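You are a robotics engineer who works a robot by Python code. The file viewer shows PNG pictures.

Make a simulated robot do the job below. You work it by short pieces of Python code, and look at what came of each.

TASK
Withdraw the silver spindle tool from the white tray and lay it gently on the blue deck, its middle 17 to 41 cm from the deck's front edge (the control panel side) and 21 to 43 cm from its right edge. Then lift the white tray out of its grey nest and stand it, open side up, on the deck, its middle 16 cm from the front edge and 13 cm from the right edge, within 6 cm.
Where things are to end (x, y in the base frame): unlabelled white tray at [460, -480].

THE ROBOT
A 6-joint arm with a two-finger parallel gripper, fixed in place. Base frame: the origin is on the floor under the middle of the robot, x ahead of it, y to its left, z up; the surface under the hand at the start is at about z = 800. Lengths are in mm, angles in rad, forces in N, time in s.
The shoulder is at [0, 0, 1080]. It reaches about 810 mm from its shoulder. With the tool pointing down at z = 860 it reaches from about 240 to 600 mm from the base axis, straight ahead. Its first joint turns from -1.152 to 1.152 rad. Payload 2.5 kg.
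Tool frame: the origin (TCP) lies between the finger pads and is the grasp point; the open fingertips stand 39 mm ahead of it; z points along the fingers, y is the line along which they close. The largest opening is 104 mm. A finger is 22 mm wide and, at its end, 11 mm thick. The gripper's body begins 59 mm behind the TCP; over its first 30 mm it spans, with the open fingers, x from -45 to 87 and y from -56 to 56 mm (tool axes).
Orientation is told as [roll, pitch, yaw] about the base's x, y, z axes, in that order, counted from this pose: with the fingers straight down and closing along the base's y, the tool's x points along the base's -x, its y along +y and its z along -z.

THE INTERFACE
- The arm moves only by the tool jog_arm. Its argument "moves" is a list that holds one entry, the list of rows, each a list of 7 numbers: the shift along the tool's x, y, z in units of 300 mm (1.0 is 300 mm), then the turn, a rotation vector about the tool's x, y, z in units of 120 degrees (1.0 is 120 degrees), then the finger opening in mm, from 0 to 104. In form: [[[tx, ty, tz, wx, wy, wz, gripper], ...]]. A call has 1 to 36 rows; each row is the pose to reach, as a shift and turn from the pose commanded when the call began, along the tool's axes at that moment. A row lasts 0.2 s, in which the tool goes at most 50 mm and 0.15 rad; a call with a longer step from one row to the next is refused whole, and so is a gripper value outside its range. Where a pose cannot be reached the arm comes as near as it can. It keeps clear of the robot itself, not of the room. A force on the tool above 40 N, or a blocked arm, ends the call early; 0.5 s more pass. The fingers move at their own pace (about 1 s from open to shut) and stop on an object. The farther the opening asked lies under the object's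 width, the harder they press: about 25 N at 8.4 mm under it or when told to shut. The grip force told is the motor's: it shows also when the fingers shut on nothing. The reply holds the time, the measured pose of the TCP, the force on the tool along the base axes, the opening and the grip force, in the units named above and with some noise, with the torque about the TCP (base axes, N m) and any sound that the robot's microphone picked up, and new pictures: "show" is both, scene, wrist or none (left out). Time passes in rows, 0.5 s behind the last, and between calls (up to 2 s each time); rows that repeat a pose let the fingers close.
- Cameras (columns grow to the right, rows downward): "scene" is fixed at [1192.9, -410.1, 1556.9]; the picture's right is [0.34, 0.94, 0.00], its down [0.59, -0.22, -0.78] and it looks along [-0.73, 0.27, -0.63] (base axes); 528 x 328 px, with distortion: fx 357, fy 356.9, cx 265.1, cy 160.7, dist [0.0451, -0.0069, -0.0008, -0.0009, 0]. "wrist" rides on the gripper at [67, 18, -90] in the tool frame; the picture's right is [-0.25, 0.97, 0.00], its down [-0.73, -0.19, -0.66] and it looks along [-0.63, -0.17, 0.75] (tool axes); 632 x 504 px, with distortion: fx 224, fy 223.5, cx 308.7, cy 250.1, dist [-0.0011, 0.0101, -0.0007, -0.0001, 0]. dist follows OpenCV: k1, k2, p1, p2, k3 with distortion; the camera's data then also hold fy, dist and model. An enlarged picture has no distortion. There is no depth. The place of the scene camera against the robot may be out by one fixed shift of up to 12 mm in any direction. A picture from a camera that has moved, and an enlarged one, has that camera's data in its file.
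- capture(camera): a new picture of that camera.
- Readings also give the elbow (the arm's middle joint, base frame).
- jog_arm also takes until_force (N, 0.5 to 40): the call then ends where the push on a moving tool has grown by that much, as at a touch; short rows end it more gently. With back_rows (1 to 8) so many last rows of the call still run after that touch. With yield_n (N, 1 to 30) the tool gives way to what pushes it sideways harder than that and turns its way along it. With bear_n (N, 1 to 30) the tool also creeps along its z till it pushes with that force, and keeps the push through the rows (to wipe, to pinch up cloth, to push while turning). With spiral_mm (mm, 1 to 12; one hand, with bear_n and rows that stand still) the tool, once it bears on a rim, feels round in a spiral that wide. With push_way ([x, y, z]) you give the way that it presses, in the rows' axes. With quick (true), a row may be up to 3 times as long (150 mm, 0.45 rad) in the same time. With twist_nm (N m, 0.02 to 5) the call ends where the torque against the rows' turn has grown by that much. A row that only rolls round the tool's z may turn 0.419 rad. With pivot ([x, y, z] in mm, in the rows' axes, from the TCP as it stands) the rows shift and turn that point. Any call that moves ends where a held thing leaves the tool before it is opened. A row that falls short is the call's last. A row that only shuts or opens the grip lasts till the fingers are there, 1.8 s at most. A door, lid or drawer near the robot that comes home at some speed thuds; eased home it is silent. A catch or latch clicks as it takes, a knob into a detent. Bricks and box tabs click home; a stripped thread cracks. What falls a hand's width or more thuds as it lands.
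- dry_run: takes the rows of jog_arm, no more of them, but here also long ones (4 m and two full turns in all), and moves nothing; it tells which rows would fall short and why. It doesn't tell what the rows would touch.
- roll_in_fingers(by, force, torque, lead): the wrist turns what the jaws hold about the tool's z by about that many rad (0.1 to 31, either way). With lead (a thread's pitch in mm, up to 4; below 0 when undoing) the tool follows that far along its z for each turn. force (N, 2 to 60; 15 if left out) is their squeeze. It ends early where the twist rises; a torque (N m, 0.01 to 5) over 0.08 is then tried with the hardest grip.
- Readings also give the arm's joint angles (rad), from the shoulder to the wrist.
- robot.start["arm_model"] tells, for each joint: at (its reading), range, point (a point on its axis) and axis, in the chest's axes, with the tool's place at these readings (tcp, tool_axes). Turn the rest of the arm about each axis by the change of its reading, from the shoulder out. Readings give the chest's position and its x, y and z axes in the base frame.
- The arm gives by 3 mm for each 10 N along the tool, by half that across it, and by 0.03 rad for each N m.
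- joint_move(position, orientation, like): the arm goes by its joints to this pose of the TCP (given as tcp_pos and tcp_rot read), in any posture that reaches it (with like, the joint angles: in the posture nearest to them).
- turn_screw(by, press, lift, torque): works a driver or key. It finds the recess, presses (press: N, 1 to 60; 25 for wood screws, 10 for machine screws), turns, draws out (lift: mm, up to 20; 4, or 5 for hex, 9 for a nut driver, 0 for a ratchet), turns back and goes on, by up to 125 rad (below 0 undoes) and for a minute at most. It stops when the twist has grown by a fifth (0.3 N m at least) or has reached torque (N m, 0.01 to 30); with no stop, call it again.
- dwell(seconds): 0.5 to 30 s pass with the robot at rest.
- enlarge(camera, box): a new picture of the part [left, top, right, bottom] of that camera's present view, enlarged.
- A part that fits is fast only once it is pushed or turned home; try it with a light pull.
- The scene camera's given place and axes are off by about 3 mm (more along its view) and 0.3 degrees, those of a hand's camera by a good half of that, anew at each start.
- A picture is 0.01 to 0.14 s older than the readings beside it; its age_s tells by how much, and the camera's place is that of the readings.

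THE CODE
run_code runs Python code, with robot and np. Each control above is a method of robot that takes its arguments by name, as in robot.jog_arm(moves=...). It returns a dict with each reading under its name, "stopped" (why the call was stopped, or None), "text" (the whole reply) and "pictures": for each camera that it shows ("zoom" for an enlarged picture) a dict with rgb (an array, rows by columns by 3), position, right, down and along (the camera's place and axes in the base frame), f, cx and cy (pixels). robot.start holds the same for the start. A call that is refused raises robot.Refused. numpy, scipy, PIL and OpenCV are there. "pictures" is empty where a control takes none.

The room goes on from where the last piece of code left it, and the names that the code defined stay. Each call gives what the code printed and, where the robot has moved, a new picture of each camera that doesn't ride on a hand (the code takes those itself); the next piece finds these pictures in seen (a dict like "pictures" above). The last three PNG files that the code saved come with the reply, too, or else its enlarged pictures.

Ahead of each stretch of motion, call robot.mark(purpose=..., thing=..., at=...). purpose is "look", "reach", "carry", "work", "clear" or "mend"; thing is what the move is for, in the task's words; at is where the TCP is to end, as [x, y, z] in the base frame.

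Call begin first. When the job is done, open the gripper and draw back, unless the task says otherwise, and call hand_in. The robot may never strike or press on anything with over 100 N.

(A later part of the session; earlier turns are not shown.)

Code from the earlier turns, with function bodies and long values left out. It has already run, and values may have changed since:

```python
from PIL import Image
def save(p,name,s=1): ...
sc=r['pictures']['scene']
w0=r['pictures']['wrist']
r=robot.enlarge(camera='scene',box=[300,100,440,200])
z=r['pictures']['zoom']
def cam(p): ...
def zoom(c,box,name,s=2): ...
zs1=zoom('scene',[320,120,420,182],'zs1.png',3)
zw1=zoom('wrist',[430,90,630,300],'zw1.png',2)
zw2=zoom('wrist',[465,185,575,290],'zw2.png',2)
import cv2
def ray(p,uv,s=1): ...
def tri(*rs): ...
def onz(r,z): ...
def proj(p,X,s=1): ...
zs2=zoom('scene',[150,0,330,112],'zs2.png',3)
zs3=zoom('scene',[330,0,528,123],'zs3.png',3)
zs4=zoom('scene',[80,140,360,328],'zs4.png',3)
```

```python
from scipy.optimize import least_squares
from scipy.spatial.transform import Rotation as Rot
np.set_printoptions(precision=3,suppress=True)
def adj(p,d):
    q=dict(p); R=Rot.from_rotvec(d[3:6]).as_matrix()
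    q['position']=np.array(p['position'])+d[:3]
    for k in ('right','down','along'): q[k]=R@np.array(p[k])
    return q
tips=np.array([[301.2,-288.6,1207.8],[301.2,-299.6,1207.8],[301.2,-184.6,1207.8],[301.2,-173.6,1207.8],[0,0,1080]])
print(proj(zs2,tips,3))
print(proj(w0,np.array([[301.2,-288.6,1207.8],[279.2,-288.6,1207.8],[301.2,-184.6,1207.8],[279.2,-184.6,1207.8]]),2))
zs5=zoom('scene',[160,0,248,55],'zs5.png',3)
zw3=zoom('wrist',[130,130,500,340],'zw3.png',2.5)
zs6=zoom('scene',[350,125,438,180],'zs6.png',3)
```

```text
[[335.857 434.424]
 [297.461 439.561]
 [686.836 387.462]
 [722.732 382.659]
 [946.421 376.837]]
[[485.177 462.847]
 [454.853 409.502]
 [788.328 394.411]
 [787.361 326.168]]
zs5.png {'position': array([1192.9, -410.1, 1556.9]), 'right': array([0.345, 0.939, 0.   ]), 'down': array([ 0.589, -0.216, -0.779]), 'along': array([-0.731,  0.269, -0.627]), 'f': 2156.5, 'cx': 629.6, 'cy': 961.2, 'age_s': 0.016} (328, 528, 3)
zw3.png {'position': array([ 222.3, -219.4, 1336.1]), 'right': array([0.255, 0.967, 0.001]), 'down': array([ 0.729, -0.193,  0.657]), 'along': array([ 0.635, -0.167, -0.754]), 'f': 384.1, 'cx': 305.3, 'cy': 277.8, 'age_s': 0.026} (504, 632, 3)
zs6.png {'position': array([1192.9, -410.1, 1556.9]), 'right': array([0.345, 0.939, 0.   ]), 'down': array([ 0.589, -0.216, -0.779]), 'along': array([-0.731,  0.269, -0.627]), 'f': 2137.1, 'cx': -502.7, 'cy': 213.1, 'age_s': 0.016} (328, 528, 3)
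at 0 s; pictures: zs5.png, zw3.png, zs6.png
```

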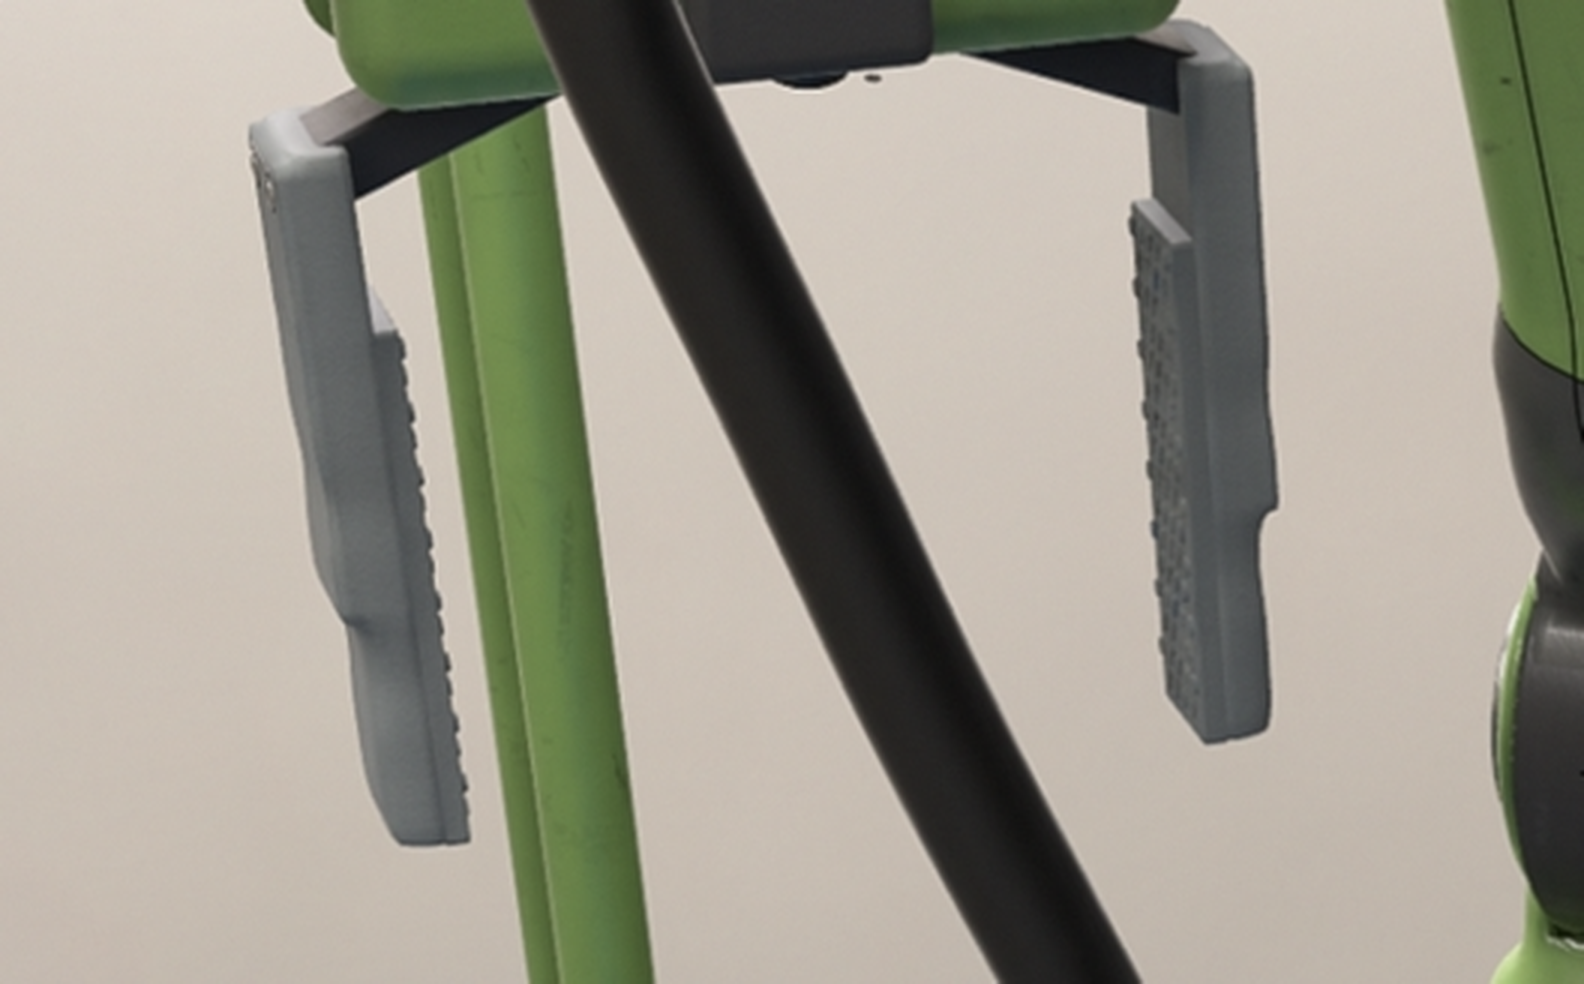

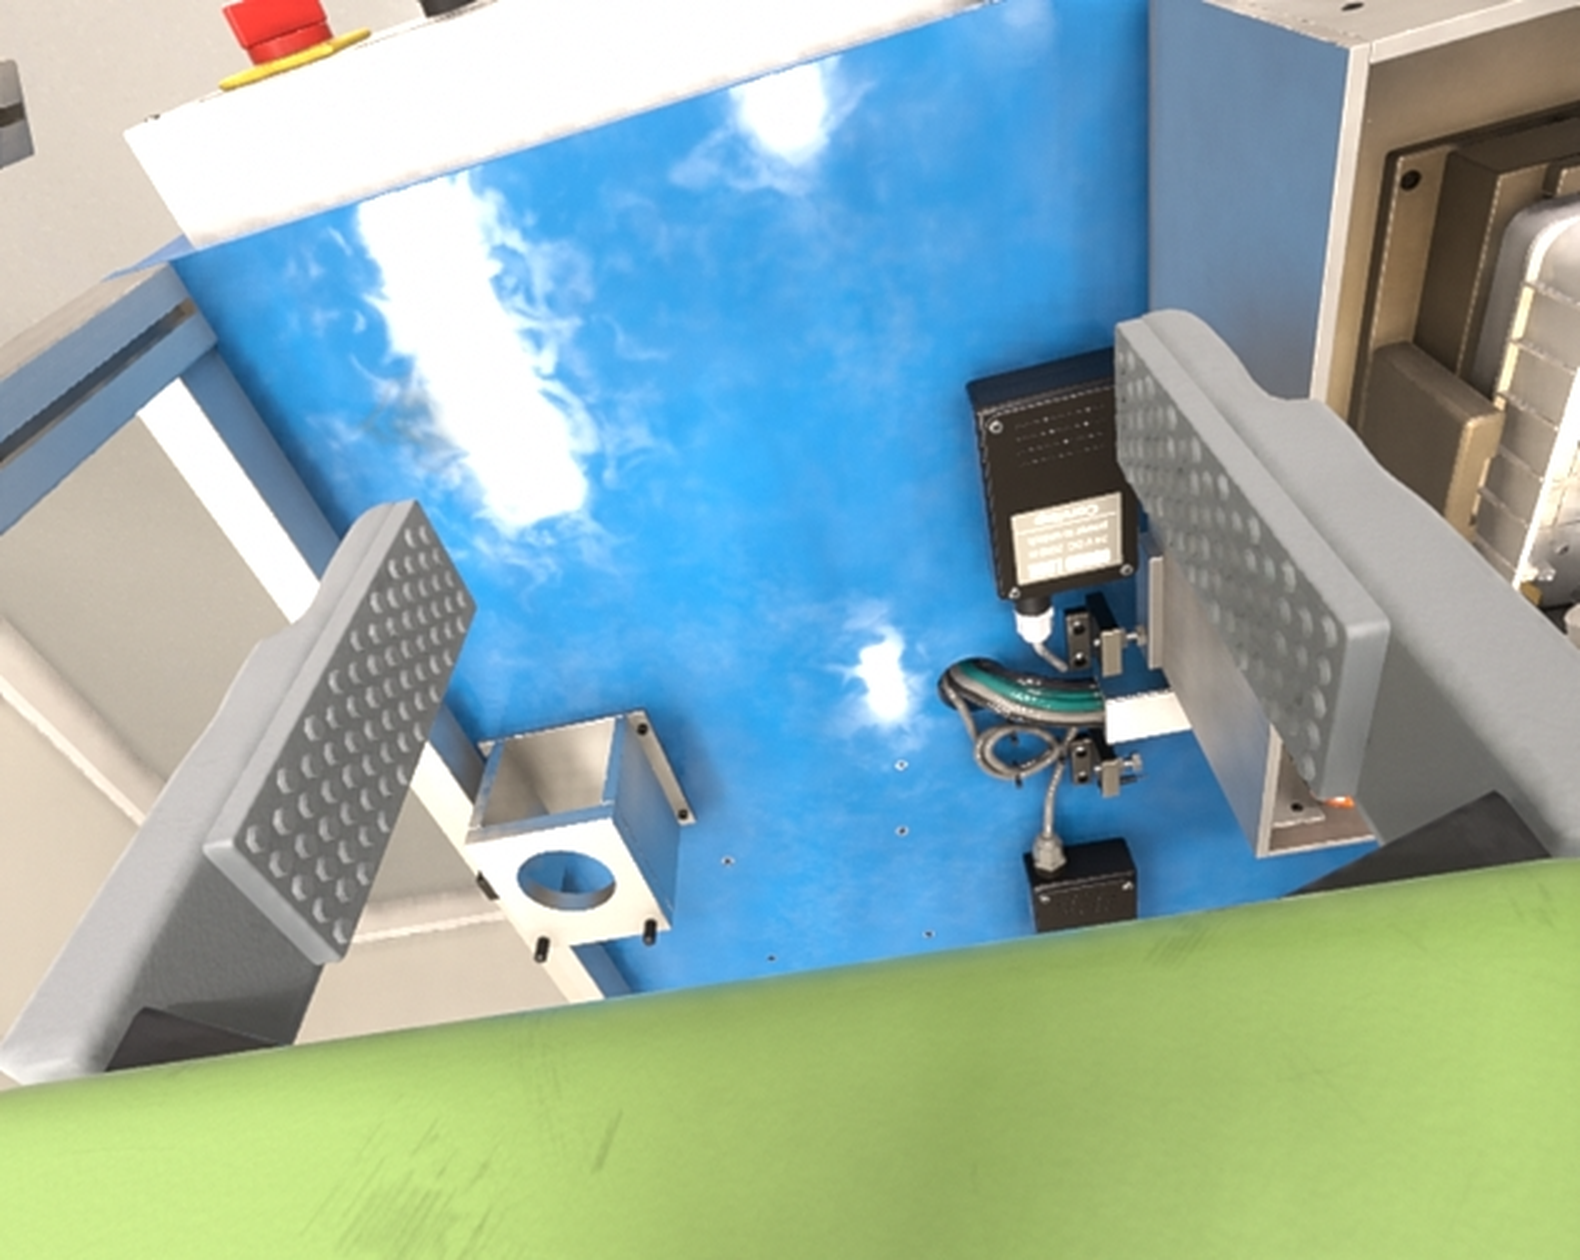

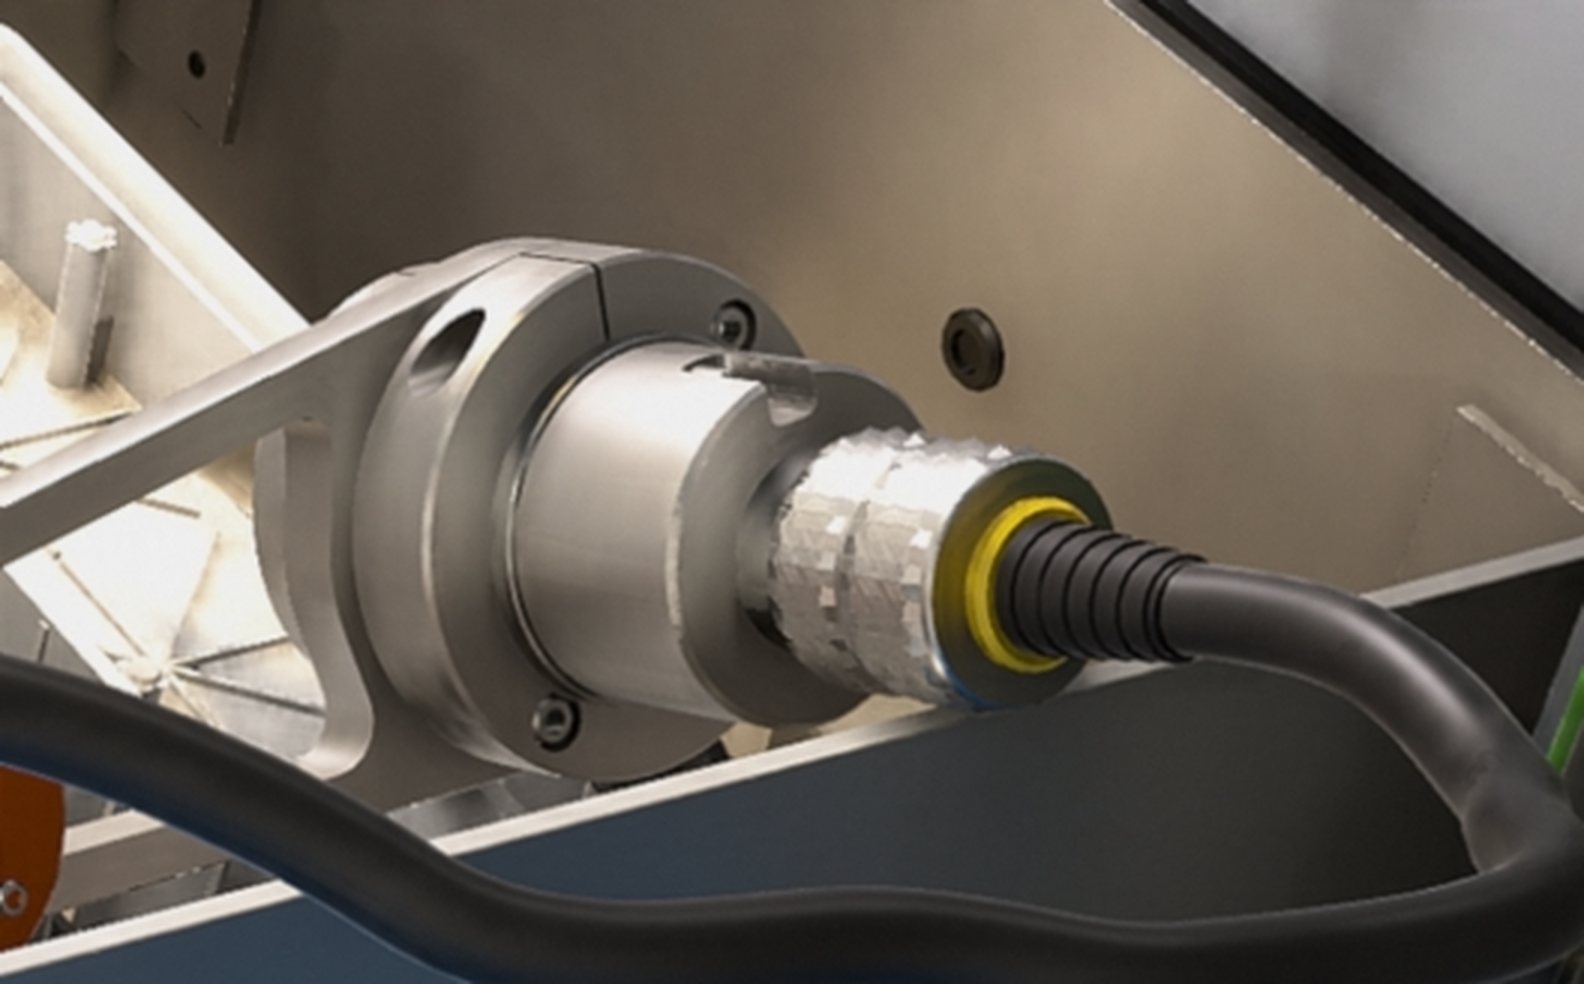

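```python
# observations: name -> list of (camkey, pic, uv, scale)
OBS={
'bossA':[('s',zs1,(181,208),3),('w',zw1,(709,297),2)],
'bossB':[('s',zs1,(425,154),3),('w',zw1,(877,257),2)],
'post':[('s',zs1,(548,288),3),('w',zw1,(829,380),2)],
'wallbolt':[('s',zs1,(1326,388),3),('w',zw1,(1096,463),2)],
'slit top':[('s',zs1,(997,316),3),('w',zw2,(789,656),2)],
'slit low':[('s',zs1,(927,305),3),('w',zw2,(779,586),2)],
'box near':[('s',zs4,(1380,234),3),('w',zw1,(294,949),2)],
'box front':[('s',zs2,(1064,904),3),('w',zw1,(398,41),2)],
'door corner':[('s',zs3,(428,904),3),('w',zw1,(1181,540),2)],
'bb1':[('s',zs4,(1213,357),3),('w',zw3,(1127,570),2.5)],
'bb2':[('s',zs4,(1090,392),3),('w',zw3,(1015,594),2.5)],
'bb3':[('s',zs4,(1011,244),3),('w',zw3,(995,427),2.5)],
'deck screw':[('s',zs4,(1037,815),3),('w',zw3,(901,765),2.5)],
'st1':[('s',zs4,(572,743),3),('w',zw3,(642,729),2.5)],
'st2':[('s',zs4,(614,950),3),('w',zw3,(683,815),2.5)],
'st3':[('s',zs4,(512,584),3),('w',zw3,(611,816),2.5)],
'bb4':[('s',zs4,(1558,932),3),('w',zw3,(1128,886),2.5)],
'duct':[('s',zs4,(1280,522),3),('w',zw3,(1105,700),2.5)],
'duct2':[('s',zs4,(1316,585),3),('w',zw3,(1108,742),2.5)],
'panel corner':[('s',zs4,(244,225),3),('w',zw3,(124,132),2.5)],
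'floorstar':[('s',zs1,(612,678),3),('w',zw2,(430,147),2)],
}
KNOWN=[('s',zs5,(470,841),3,[301.2,-288.6,1207.8]),('s',zs5,(1205,743),3,[301.2,-184.6,1207.8]),('s',zs5,(1167,697),3,[279.2,-184.6,1207.8]),
 ('w',zw3,(476,607),2.5,[301.2,-288.6,1207.8]),('w',zw3,(416,500),2.5,[279.2,-288.6,1207.8]),('w',zw3,(1116,460),2.5,[301.2,-184.6,1207.8]),('w',zw3,(1115,324),2.5,[279.2,-184.6,1207.8])]
def adjw(p,d):
    B=np.stack([p['right'],p['down'],p['along']],1)
    return adj(p,np.r_[B@d[:3],B@d[3:]])
def C(k,p,x): return adj(p,x[:6]) if k=='s' else adjw(p,x[6:12])
def res(x):
    out=list(x[:3]/7)+list(x[3:6]/0.004)+list(x[6:9]/1.5)+list(x[9:12]/0.003)
    for n,ob in OBS.items():
        rs=[ray(C(k,p,x),uv,s) for k,p,uv,s in ob]; X,_=tri(*rs)
        for o,d in rs: out+=list(np.cross(X-o,d)/0.7)
        if n=='deck screw': out.append((X[2]-800.5)/3)
    for k,p,uv,s,X in KNOWN:
        o,d=ray(C(k,p,x),uv,s); out+=list(np.cross(np.array(X)-o,d)/1.2)
    return np.array(out)
sol=least_squares(res,np.zeros(12),x_scale=[1,1,1,.001,.001,.001]*2); CAL=sol.x; print(CAL,sol.cost)
def S(p): return C('s',p,CAL)
def W(p): return C('w',p,CAL)
for n,ob in OBS.items(): print(n,*tri(*[ray(C(k,p,CAL),uv,s) for k,p,uv,s in ob]))
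```

```text
[-5.866  2.216 -9.53   0.     0.    -0.001  0.857  0.953 -2.706 -0.001
  0.001 -0.   ] 8.44391309438134
bossA [429.294  80.867 944.377] [0.2, 0.2]
bossB [429.337 132.874 944.333] [0.4, 0.4]
post [474.043 133.361 943.375] [0.4, 0.4]
wallbolt [543.074 254.823 937.114] [0.3, 0.3]
slit top [ 602.876  121.294 1025.648] [0.3, 0.3]
slit low [ 589.224  119.113 1019.284] [0.2, 0.2]
box near [ 685.078  -62.478 1004.267] [0.3, 0.3]
box front [ 305.133  -63.902 1006.935] [0.5, 0.5]
door corner [ 504.393  183.083 1032.713] [0.0, 0.0]
bb1 [593.806 -87.159 849.076] [0.2, 0.2]
bb2 [ 594.367 -154.616  849.028] [0.2, 0.2]
bb3 [ 479.667 -155.181  849.454] [0.1, 0.1]
deck screw [ 773.894 -250.135  801.838] [0.1, 0.1]
st1 [ 676.164 -431.632  811.317] [0.1, 0.1]
st2 [ 775.728 -431.62   811.438] [0.1, 0.1]
st3 [ 661.739 -438.891  909.083] [0.1, 0.1]
bb4 [914.394 -89.754 847.788] [0.3, 0.3]
duct [ 699.794 -102.265  848.159] [0.4, 0.4]
duct2 [ 738.637 -102.736  850.099] [0.5, 0.5]
panel corner [ 240.665 -556.779  785.722] [0.3, 0.3]
floorstar [547.18  107.093 913.809] [0.1, 0.1]
at 0 s; pictures: none, as the robot has not moved
```

```python
np.set_printoptions(precision=2,suppress=True)
CIR={
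'A':[(S(zs6),3,[(597,264),(500,335),(450,425),(428,540),(445,650),(560,777),(620,780),(680,256),(740,280),(800,350)]),(W(zw2),2,[(789,656),(620,678),(700,673),(860,632),(910,598)])],
'B':[(S(zs6),3,[(755,388),(700,460),(675,560),(690,660),(740,715),(800,725),(860,372),(910,410)]),(W(zw2),2,[(800,780),(845,755),(740,795)])],
'C':[(S(zs6),3,[(1030,457),(960,500),(930,590),(945,675),(1000,708),(1070,680),(1105,510)]),(W(zw2),2,[(735,940),(790,930),(815,912)])],
'D':[(W(zw2),2,[(424,455),(470,477),(560,479),(650,470),(738,450),(810,423),(848,392),(800,370)])],
'E':[(W(zw2),2,[(476,387),(520,404),(620,397),(720,370),(762,342),(700,326)])]}
def axis(el,az): return np.array([np.cos(el)*np.cos(az),np.cos(el)*np.sin(az),np.sin(el)])
def circ(c,a,r,n=720):
    u=np.cross([0,0,1.],a);u/=np.linalg.norm(u);v=np.cross(a,u);t=np.linspace(0,2*np.pi,n)
    return c+r*(np.outer(np.cos(t),u)+np.outer(np.sin(t),v))
def resc(x):
    c=x[:3];a=axis(x[3],x[4]);out=[]
    par={'A':(0,x[5]),'B':(x[6],x[7]),'C':(x[8],x[9]),'D':(x[10],x[11]),'E':(x[12],x[13])}
    for k,L in CIR.items():
        P=circ(c+a*par[k][0],a,par[k][1],2000)
        for p,s,pts in L:
            uv=proj(p,P,s)
            for q in pts: out.append(np.min(np.linalg.norm(uv-q,axis=1))/(2 if s==3 else 1))
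    out+=list(proj(W(zw2),c+a*x[14],2)[0]-(569,104))
    out+=list((proj(S(zs6),c+a*x[15],3)[0]-(1195,610))/4)
    return np.array(out)
so=least_squares(resc,[617,115,995,.43,0.1,35,30,24,70,16,-40,33,-55,22,-120,95],x_scale=[1,1,1,.01,.01]+[1]*11,diff_step=1e-4)
xs=so.x;print(xs,so.cost); cA=xs[:3]; ax=axis(xs[3],xs[4]); print(cA,ax,np.degrees(xs[3:5]),'tip',cA+ax*xs[14])
def onplane(r,c,n): o,d=r; return o+d*((c-o)@n)/(d@n)
for s_ in (0,5,10,15): print('orange face centre',s_,onplane(ray(S(zs1),(395,822),3),cA+ax*s_,ax),onplane(ray(S(zs1),(262,840),3),cA+ax*s_,ax))
print('orange base edge',onplane(ray(S(zs1),(148,810),3),cA-ax*15,ax),onplane(ray(S(zs1),(108,800),3),cA-ax*25,ax))
# tray rim
for n,a,b in [('rimFR',(125,165),(688,285)),('rimFL',(440,92),(935,228))]: print(n,*tri(ray(S(zs1),a,3),ray(W(zw1),b,2)))
for uv in [(688,300),(640,455),(585,640),(938,245),(860,430),(778,615),(760,258),(880,228)]: print(uv,onz(ray(W(zw1),uv,2),950))
print('nest block',*tri(ray(S(zs1),(165,522),3),ray(W(zw1),(527,462),2)))
for uv in [(1068,267),(955,295),(908,582),(815,598)]: print(uv,onz(ray(W(zw1),uv,2),920),onz(ray(W(zw1),uv,2),940))
for n,uv,y in [('red',(560,750),200),('blk',(700,938),215),('blk wall',(803,915),262),('blk top',(868,718),262),('bolt',(545,183),183),('frame',(124,610),183),('rod wall',(785,152),262)]: print(n,onplane(ray(S(zs3),uv,3),np.array([0,y,0]),np.array([0,1.,0])))
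```

```text
[ 619.46  124.06  992.46    0.48    0.14   37.44   33.73   24.9    71.01
   16.71  -42.02   32.56  -54.55   21.98 -110.54   99.16] 30.462963231911456
[619.46 124.06 992.46] [0.88 0.13 0.46] [27.26  8.22] tip [522.2  110.02 941.83]
orange face centre 0 [640.3   -2.35 987.51] [641.43 -26.38 992.01]
orange face centre 5 [644.28  -5.3  991.59] [645.4  -29.16 996.06]
orange face centre 10 [648.27  -8.26 995.67] [ 649.38  -31.94 1000.1 ]
orange face centre 15 [652.25 -11.22 999.76] [ 653.36  -34.72 1004.15]
orange base edge [627.15 -37.62 989.8 ] [618.38 -39.22 985.26]
rimFR [420.95  71.14 949.53] [2.2, 2.2]
rimFL [420.06 140.89 951.26] [0.2, 0.2]
(688, 300) [425.51  69.56 950.  ]
(640, 455) [484.43  69.21 950.  ]
(585, 640) [572.57  69.64 950.  ]
(938, 245) [427.13 145.68 950.  ]
(860, 430) [494.57 146.66 950.  ]
(778, 615) [579.56 146.26 950.  ]
(760, 258) [416.45  89.03 950.  ]
(880, 228) [416.09 124.53 950.  ]
nest block [493.12  44.82 925.29] [1.0, 1.0]
(1068, 267) [463.9  223.48 920.  ] [452.32 202.38 940.  ]
(955, 295) [464.71 187.81 920.  ] [453.1  168.41 940.  ]
(908, 582) [602.38 224.67 920.  ] [584.19 203.51 940.  ]
(815, 598) [601.2 187.4 920. ] [583.06 168.02 940.  ]
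red [ 528.85  200.   1100.63]
blk [ 593.47  215.   1064.46]
blk wall [ 586.97  262.   1059.14]
blk top [ 586.84  262.   1129.35]
bolt [ 482.02  183.   1267.38]
frame [ 295.71  183.   1046.96]
rod wall [ 490.33  262.   1270.2 ]
at 0 s; pictures: none, as the robot has not moved
```

```python
from scipy.ndimage import map_coordinates
cab=[(585,15),(615,80),(650,150),(690,212),(740,275),(800,345),(860,393),(930,432),(1090,510),(1180,532),(1260,534),(1290,492),(1255,476)]
cab=np.array(cab,float)
tiles=[]
for i,q in enumerate(cab):
    c=q/3; l=max(0,c[0]-44); t=max(0,c[1]-27)
    z=robot.enlarge(camera='scene',box=[int(l),int(t),int(l)+88,int(t)+55])['pictures']['zoom']
    o,d=ray(sc,q,3); uv=proj(z,o+d*500)[0]
    g=z['rgb'].astype(float).mean(2)
    best=None
    for th in np.radians(np.arange(0,180,4)):
        n=np.array([np.cos(th),np.sin(th)]); tt=np.arange(-45,45,.25)
        pr=np.mean([np.stack([map_coordinates(z['rgb'][...,ch].astype(float),[uv[1]+n[1]*tt+k*n[0],uv[0]+n[0]*tt-k*n[1]],order=1,mode='nearest') for ch in range(3)],1) for k in range(-5,6)],0)
        gr=np.linalg.norm(pr[6:]-pr[:-6],axis=1); t2=tt[3:-3]
        a=np.argmax(gr*(t2<-5)); b=np.argmax(gr*(t2>5)); scv=gr[a]+gr[b]
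        if best is None or scv>best[0]: best=(scv,uv+n*t2[a],uv+n*t2[b])
    d1=ray(z,best[1])[1];d2=ray(z,best[2])[1]; ang=np.arccos(d1@d2)
    o,d=ray(S(z),(best[1]+best[2])/2)
    print(q,round(np.linalg.norm(best[1]-best[2]),1),round(12/ang),o+d*12/ang)
    im=z['rgb'].copy(); cv2.line(im,tuple(best[1].astype(int).tolist()),tuple(best[2].astype(int).tolist()),(255,0,0),1); tiles.append(cv2.resize(im,(396,246)))
tiles+= [tiles[0]*0]*3
Image.fromarray(np.vstack([np.hstack(tiles[i*4:i*4+4]) for i in range(4)])).save('cab.png')
print(np.linalg.norm(cA+ax*105-S(sc)['position']))
```

```text
[585.  15.] 45.0 636 [ 582.63 -303.58 1380.88]
[615.  80.] 44.5 628 [ 600.62 -294.47 1352.12]
[650. 150.] 42.5 640 [ 605.11 -280.44 1313.36]
[690. 212.] 40.8 656 [ 608.48 -261.11 1274.57]
[740. 275.] 37.0 711 [ 585.5  -224.34 1215.85]
[800. 345.] 35.2 737 [ 598.56 -186.23 1163.77]
[860. 393.] 52.7 491 [ 816.06 -238.53 1274.23]
[930. 432.] 45.7 569 [ 783.6  -185.27 1213.88]
[1090.  510.] 69.0 386 [ 955.2  -214.06 1307.73]
[1180.  532.] 35.8 764 [ 770.65   19.08 1070.39]
[1260.  534.] 35.0 803 [ 780.43   80.11 1056.38]
[1290.  492.] 36.5 776 [ 783.87   84.15 1103.6 ]
[1255.  476.] 28.5 980 [658.16 196.21 984.95]
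883.1857799778492
at 0 s; pictures: cab.png
```

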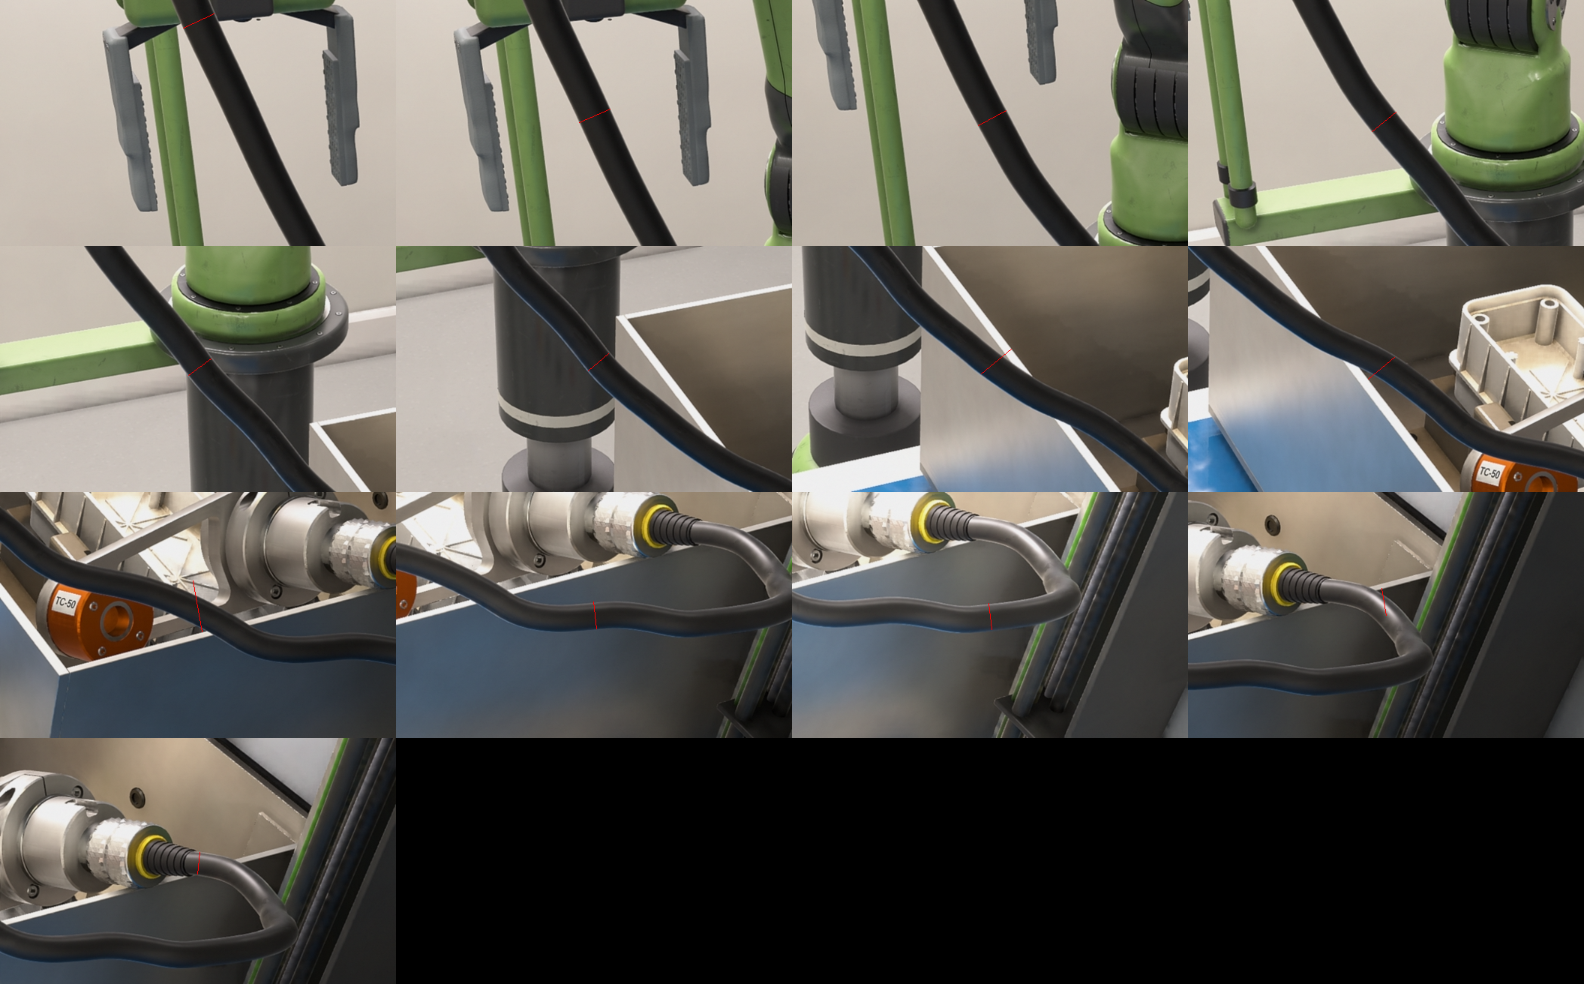

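```python
from scipy.spatial.transform import Slerp
from scipy.interpolate import CubicSpline, PchipInterpolator
R0=np.diag([-1.,1,-1])
def RPY(r,p,y): return Rot.from_euler('xyz',[r,p,y]).as_matrix()@R0
def meas(r): return np.array(r['tcp_pos'],float),RPY(*r['tcp_rot'])
CMD=[np.array([290.1,-236.9,1246.5]),RPY(0.001,-0.001,-0.001)]
def path(wps,vmax=40,wmax=0.12,n=None,start=None):
    st=start or CMD
    P=np.array([st[0]]+[w[0] for w in wps],float); Rs=[st[1]]+[w[1] for w in wps]
    V=np.array([Rot.from_matrix(R@Rs[0].T).as_rotvec() for R in Rs])
    d=np.maximum(np.linalg.norm(np.diff(P,axis=0),axis=1)/vmax,np.linalg.norm(np.diff(V,axis=0),axis=1)/wmax); s=np.r_[0,np.cumsum(d)]
    f=PchipInterpolator(s,np.c_[P,V])
    ss=np.linspace(0,s[-1],600); Q=f(ss)
    L=np.r_[0,np.cumsum(np.maximum(np.linalg.norm(np.diff(Q[:,:3],axis=0),axis=1)/vmax,np.linalg.norm(np.diff(Q[:,3:],axis=0),axis=1)/wmax))]
    if n is None: n=int(np.ceil(L[-1]+2))
    w=np.minimum(1,np.minimum(np.arange(1,n+1),np.arange(n,0,-1))/3); u=np.cumsum(w)/w.sum()*L[-1]
    Q=f(np.interp(u,L,ss))
    return [(q[:3],Rot.from_rotvec(q[3:]).as_matrix()@Rs[0]) for q in Q]
def rows(poses,g):
    g=np.broadcast_to(g,(len(poses),))
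    return [[*map(float,CMD[1].T@(p-CMD[0])/300),*map(float,Rot.from_matrix(CMD[1].T@R).as_rotvec()/np.radians(120)),float(gi)] for (p,R),gi in zip(poses,g)]
def go(poses,g,**k):
    global last
    r=robot.jog_arm(moves=[rows(poses,g)],**k); last=r
    if r['stopped'] is None: CMD[0],CMD[1]=poses[-1][0].copy(),poses[-1][1].copy()
    else: CMD[0],CMD[1]=meas(r)
    print(r['text']); print('cmd',CMD[0]); return r
AM=robot.start['arm_model']
def fk(q):
    R=np.eye(3);t=np.zeros(3);pts=[]
    for i in range(7):
        a=np.array(AM['axis'][i]);p=np.array(AM['point'][i]);pts.append(R@p+t+[0,0,1080])
        Ri=Rot.from_rotvec(a*(q[i]-AM['at'][i])).as_matrix(); t=R@(p-Ri@p)+t; R=R@Ri
    return R@np.array(AM['tcp'])+t+[0,0,1080],R@np.array(AM['tool_axes']).T,pts
def ik(p,R,q0):
    def f(q):
        a,b,_=fk(q); return np.r_[a-p,300*Rot.from_matrix(b@R.T).as_rotvec(),0.01*(q-q0)]
    s=least_squares(f,q0); return s.x,np.linalg.norm(s.fun[:6])
el,az=xs[3],xs[4]
Rg=RPY(0,-el,az); print(Rg, ax)
up=-Rg[:,2]
G=cA-2*ax+16*up
W1=(np.array([520,70,1135.]),RPY(0,-el,az))
plan=[W1,(G+80*up,Rg),(G,Rg),(G+[10,0,100],Rg),(np.array([540,-100,1110.]),RPY(0,-.25,0)),(np.array([525,-250,1050.]),RPY(0,-.15,0)),(np.array([525,-250,855.]),RPY(0,0,0))]
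print(robot.dry_run(moves=[rows(plan,104)])['text'])
q=np.array(AM['at'])
for p,R in plan:
    q,e=ik(p,R,q); print(p,q,round(e,1),fk(q)[2][3],fk(q)[2][5])
```

```text
[[-0.88 -0.14  0.45]
 [-0.13  0.99  0.07]
 [-0.46  0.   -0.89]] [0.88 0.13 0.46]
every row is in reach
[ 520.   70. 1135.] [-0.13  0.43  0.    1.42 -0.24  0.95 -0.27] 0.0 [ 160.72   21.29 1368.67] [ 425.54   56.29 1320.37]
[ 574.19  117.52 1076.88] [-0.21  0.67  0.    1.22 -0.28  0.9  -0.14] 0.0 [ 220.9    47.84 1321.93] [ 479.74  103.81 1262.26]
[ 610.45  122.76 1005.77] [-0.21  0.86  0.    1.12 -0.25  0.8  -0.11] 0.0 [ 262.89   55.6  1273.42] [ 516.    109.05 1191.14]
[ 620.45  122.76 1105.77] [-0.2   0.85  0.    0.77 -0.37  1.23 -0.27] 0.0 [ 260.54   54.05 1277.01] [ 526.    109.05 1291.14]
[ 540. -100. 1110.] [ 0.2   0.67  0.    1.03 -0.35  1.41 -0.62] 0.0 [ 222.66  -45.58 1320.75] [ 488.45 -100.07 1312.03]
[ 525. -250. 1050.] [ 0.47  0.94  0.    0.72 -0.41  1.61 -0.96] 0.0 [ 251.71 -127.41 1253.28] [ 493.86 -250.06 1256.16]
[ 525. -250.  855.] [ 0.44  1.28  0.    0.71 -0.38  1.36 -0.83] 0.0 [ 292.39 -139.22 1148.86] [ 525.03 -250.07 1063.5 ]
at 0 s; pictures: scene
```

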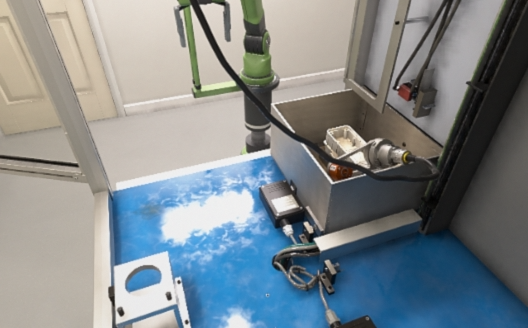

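```python
robot.mark(purpose='reach',thing='silver spindle tool',at=[float(v) for v in G])
W1=(np.array([540,85,1125.]),Rg)
ps=path([(np.array([410,-60,1200.]),RPY(0,-el*.55,az*.55)),W1]); print(len(ps))
r=go(ps,np.linspace(104,96,len(ps)))
w1=robot.capture(camera='wrist')['pictures']['wrist']; save(w1,'w1.png',2)
w1z=zoom('wrist',[200,150,440,340],'w1z.png',2)
s1z=zoom('scene',[250,0,450,190],'s1z.png',3)
```

```text
13
time_s: 3.1
tcp_pos: [540.5, 83.7, 1124.4]
tcp_rot: [0.001, -0.475, 0.141]
ft_force: [-0.6, -0.3, -1.6]
wrist_torque: [0.0, -0.01, -0.04]
opening: 94.7
grasp_force: 0.1
joint angles: [-0.157, 0.508, 0.0, 1.332, -0.264, 0.965, -0.237]
elbow: [180.4, 28.0, 1355.6]
joints allow a turn about the tool's z of: [3.142, -2.793]
chest position: [1.2, 0.3, 1080.3]
chest axes: [[1.0, 0.0, 0.0], [0.0, 1.0, 0.0], [0.0, 0.0, 1.0]]
cmd [ 540.   85. 1125.]
w1z.png {'position': array([ 437.7,   87.7, 1173.1]), 'right': array([0.08, 0.99, 0.12]), 'down': array([ 0.37, -0.14,  0.92]), 'along': array([ 0.92, -0.03, -0.38]), 'f': 590.0, 'cx': 286.2, 'cy': 265.3, 'age_s': 0.023} (504, 632, 3)
s1z.png {'position': array([1192.9, -410.1, 1556.9]), 'right': array([0.34, 0.94, 0.  ]), 'down': array([ 0.59, -0.22, -0.78]), 'along': array([-0.73,  0.27, -0.63]), 'f': 622.2, 'cx': 117.6, 'cy': 277.3, 'age_s': 0.047} (328, 528, 3)
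at 3 s; pictures: scene, w1.png, w1z.png, s1z.png
```

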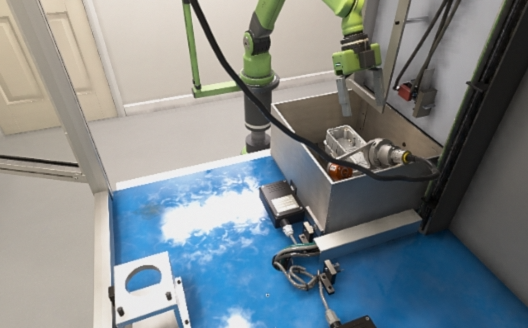

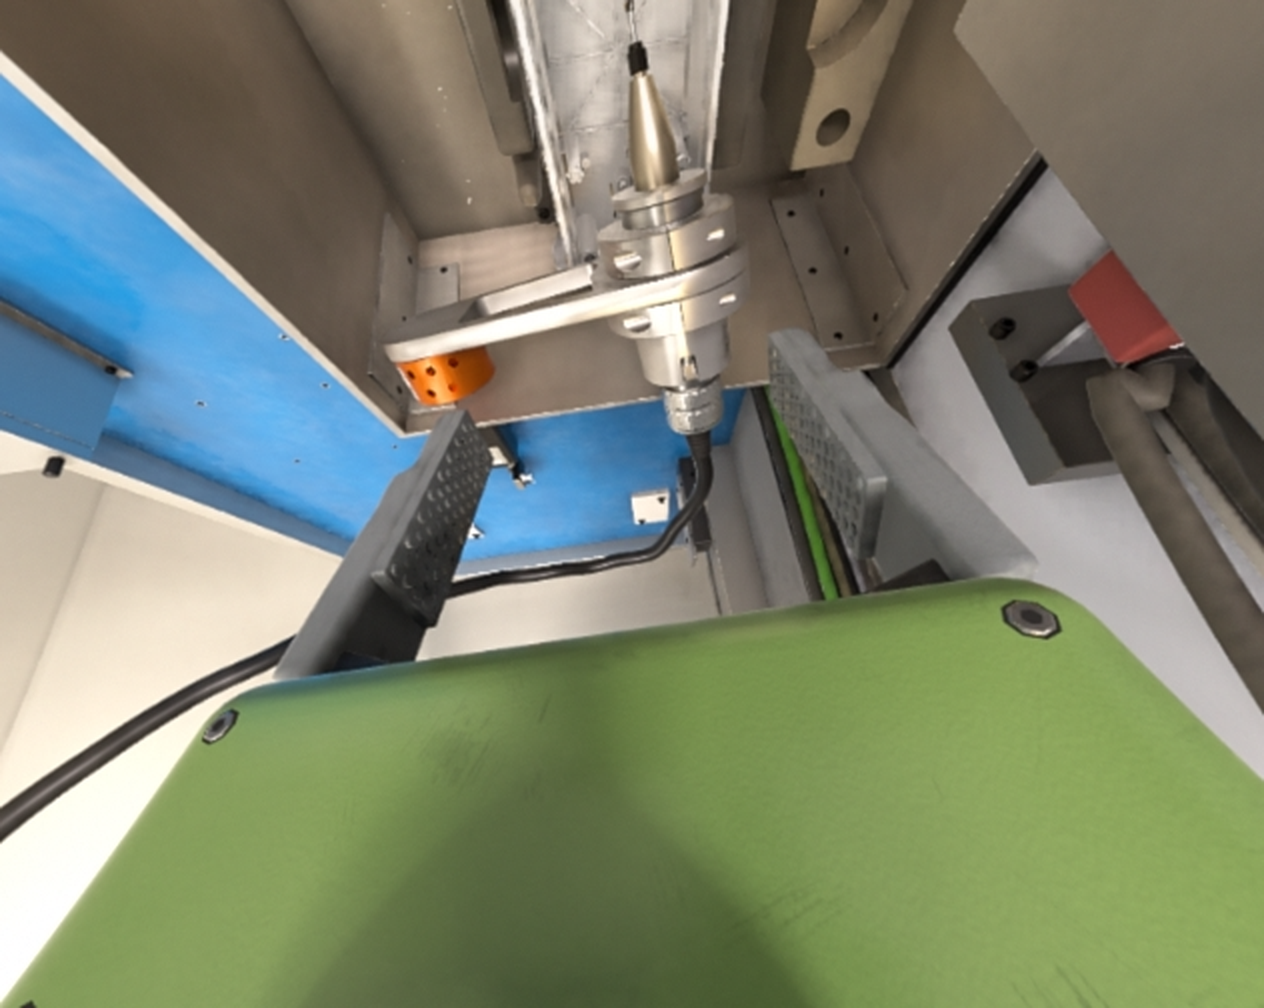

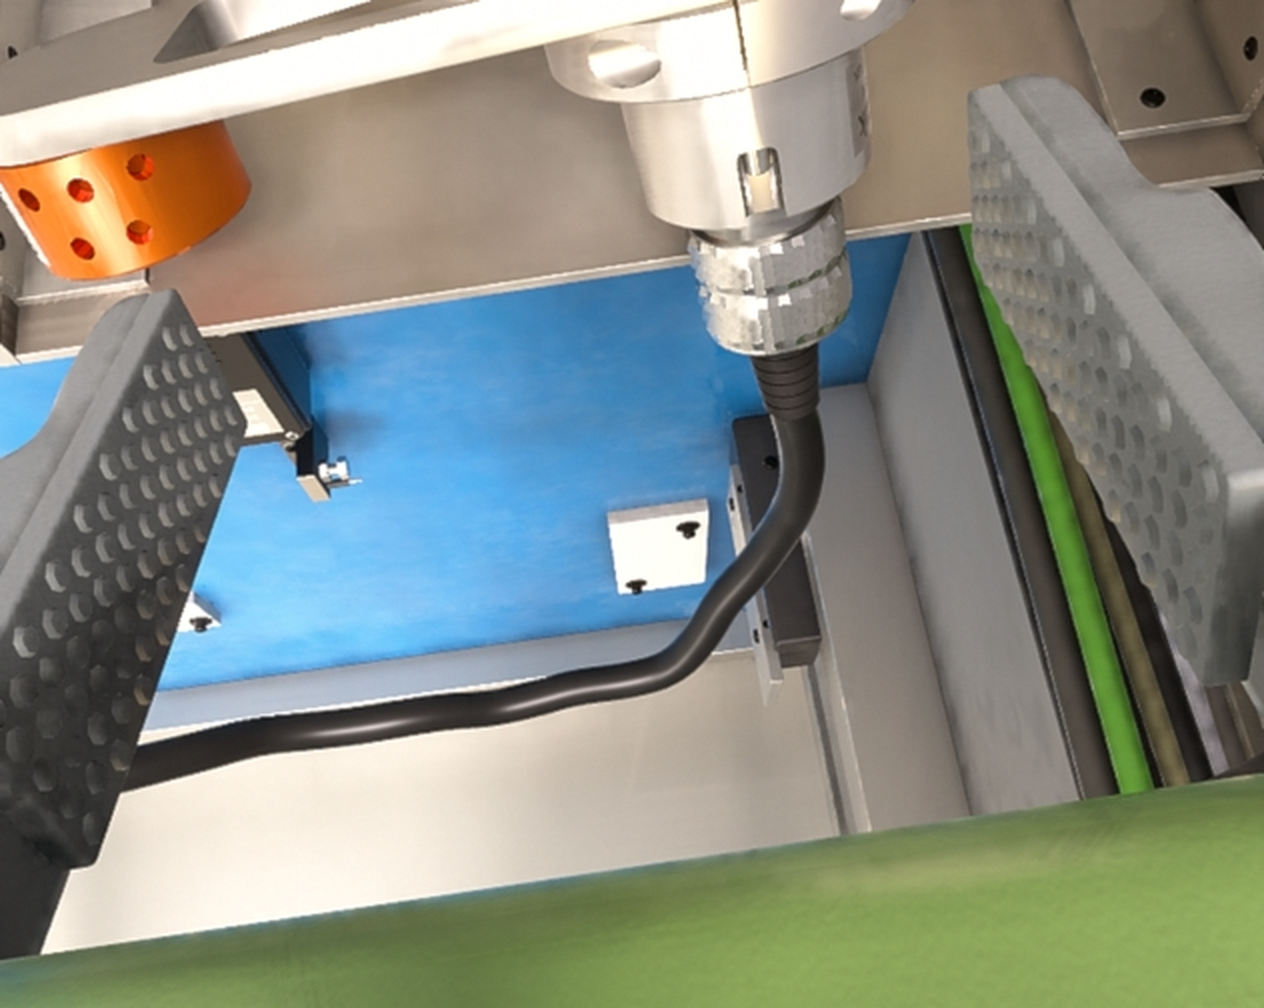

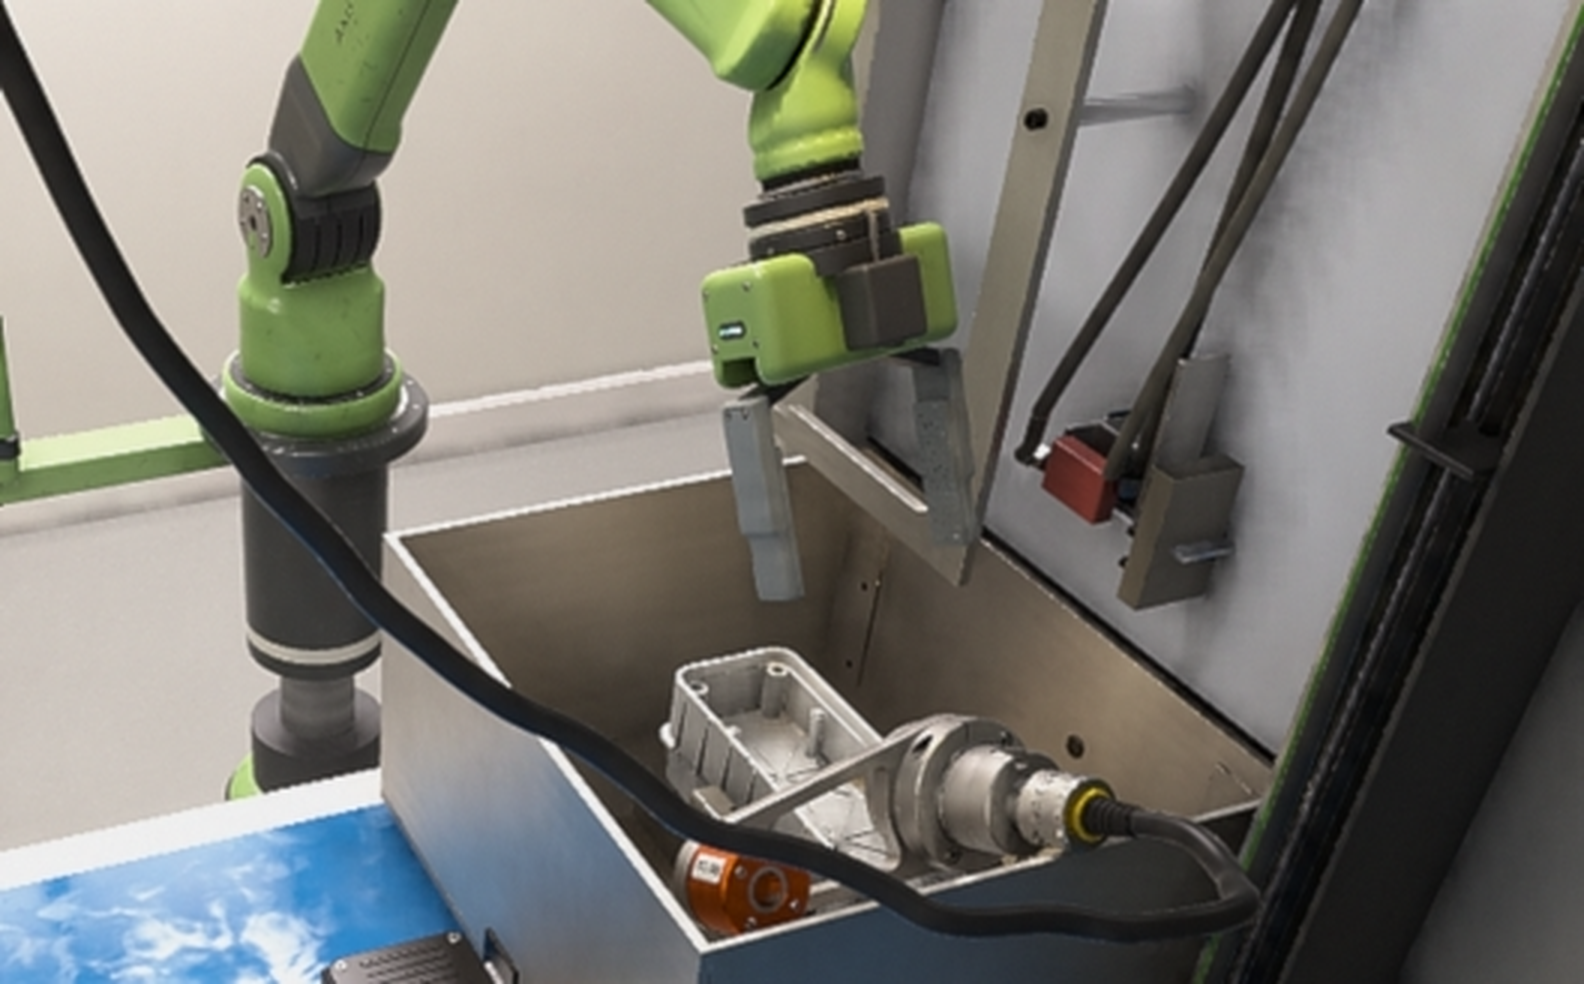

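```python
w1a=zoom('wrist',[180,0,430,225],'w1a.png',2.5)
def overlay(p,curves,name,s=2.5):
    im=np.array(Image.fromarray(p['rgb']).resize((int(p['rgb'].shape[1]*s),int(p['rgb'].shape[0]*s)),Image.LANCZOS))
    for P,col in curves:
        uv=proj(p,np.array(P,float),s); cv2.polylines(im,[np.round(uv).astype(np.int32)],False,col,1,cv2.LINE_AA)
    Image.fromarray(im).save(name)
model=[(0,37.4),(-15,37.4),(-25,37.4),(33.7,24.9),(71,16.7),(-42,32.5),(-54.5,22),(-110.5,2)]
overlay(W(w1a),[(circ(cA+ax*s_,ax,r_,90),(255,0,0)) for s_,r_ in model],'ov.png')
s1b=zoom('scene',[320,0,410,120],'s1b.png',3)
print('red',*tri(ray(W(w1),(1068,290),2),ray(S(zs3),(637,805),3)))
print('red2',*tri(ray(W(w1),(1113,250),2),ray(S(zs3),(557,752),3)))
print('blk',*tri(ray(W(w1),(948,330),2),ray(S(zs3),(700,938),3)))
print('door',*tri(ray(W(w1),(955,32),2),ray(S(zs3),(428,904),3)))
# cable
cs=np.array([(585,15),(615,80),(650,150),(690,212),(740,275),(800,345),(860,393),(930,432),(1000,480),(1090,510),(1180,532),(1260,534),(1305,522)],float)
t=np.linspace(0,len(cs)-1,300); cc=np.c_[np.interp(t,range(len(cs)),cs[:,0]),np.interp(t,range(len(cs)),cs[:,1])]
for uv in [(5,820),(100,750),(200,692),(285,650),(460,587),(560,570),(650,552)]:
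    rw=ray(W(w1),uv,2); b=min((tri(rw,ray(S(sc),q,3)) for q in cc),key=lambda x:x[1][0]); print(uv,b)
```

```text
w1a.png {'position': array([ 437.7,   87.7, 1173.1]), 'right': array([0.08, 0.99, 0.12]), 'down': array([ 0.37, -0.14,  0.92]), 'along': array([ 0.92, -0.03, -0.38]), 'f': 509.6, 'cx': 324.3, 'cy': 561.3, 'age_s': 0.023} (504, 632, 3)
s1b.png {'position': array([1192.9, -410.1, 1556.9]), 'right': array([0.34, 0.94, 0.  ]), 'down': array([ 0.59, -0.22, -0.78]), 'along': array([-0.73,  0.27, -0.63]), 'f': 987.8, 'cx': -10.6, 'cy': 440.0, 'age_s': 0.047} (328, 528, 3)
red [ 545.41  221.67 1084.94] [0.2, 0.2]
red2 [ 521.37  206.06 1095.26] [0.3, 0.3]
blk [ 587.24  221.94 1059.83] [0.6, 0.6]
door [ 505.02  183.51 1033.67] [1.0, 1.0]
(5, 820) (array([ 655.9 , -205.26, 1195.45]), [0.4, 0.4])
(100, 750) (array([ 663.89, -182.49, 1173.03]), [0.2, 0.2])
(200, 692) (array([ 678.07, -154.27, 1151.85]), [0.0, 0.0])
(285, 650) (array([ 696.03, -125.58, 1133.19]), [0.2, 0.2])
(460, 587) (array([ 752.76,  -45.08, 1095.99]), [0.4, 0.4])
(560, 570) (array([ 787.42,   22.36, 1084.37]), [0.0, 0.0])
(650, 552) (array([ 795.32,   96.62, 1077.62]), [0.1, 0.1])
at 3 s; pictures: w1a.png, ov.png, s1b.png
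```

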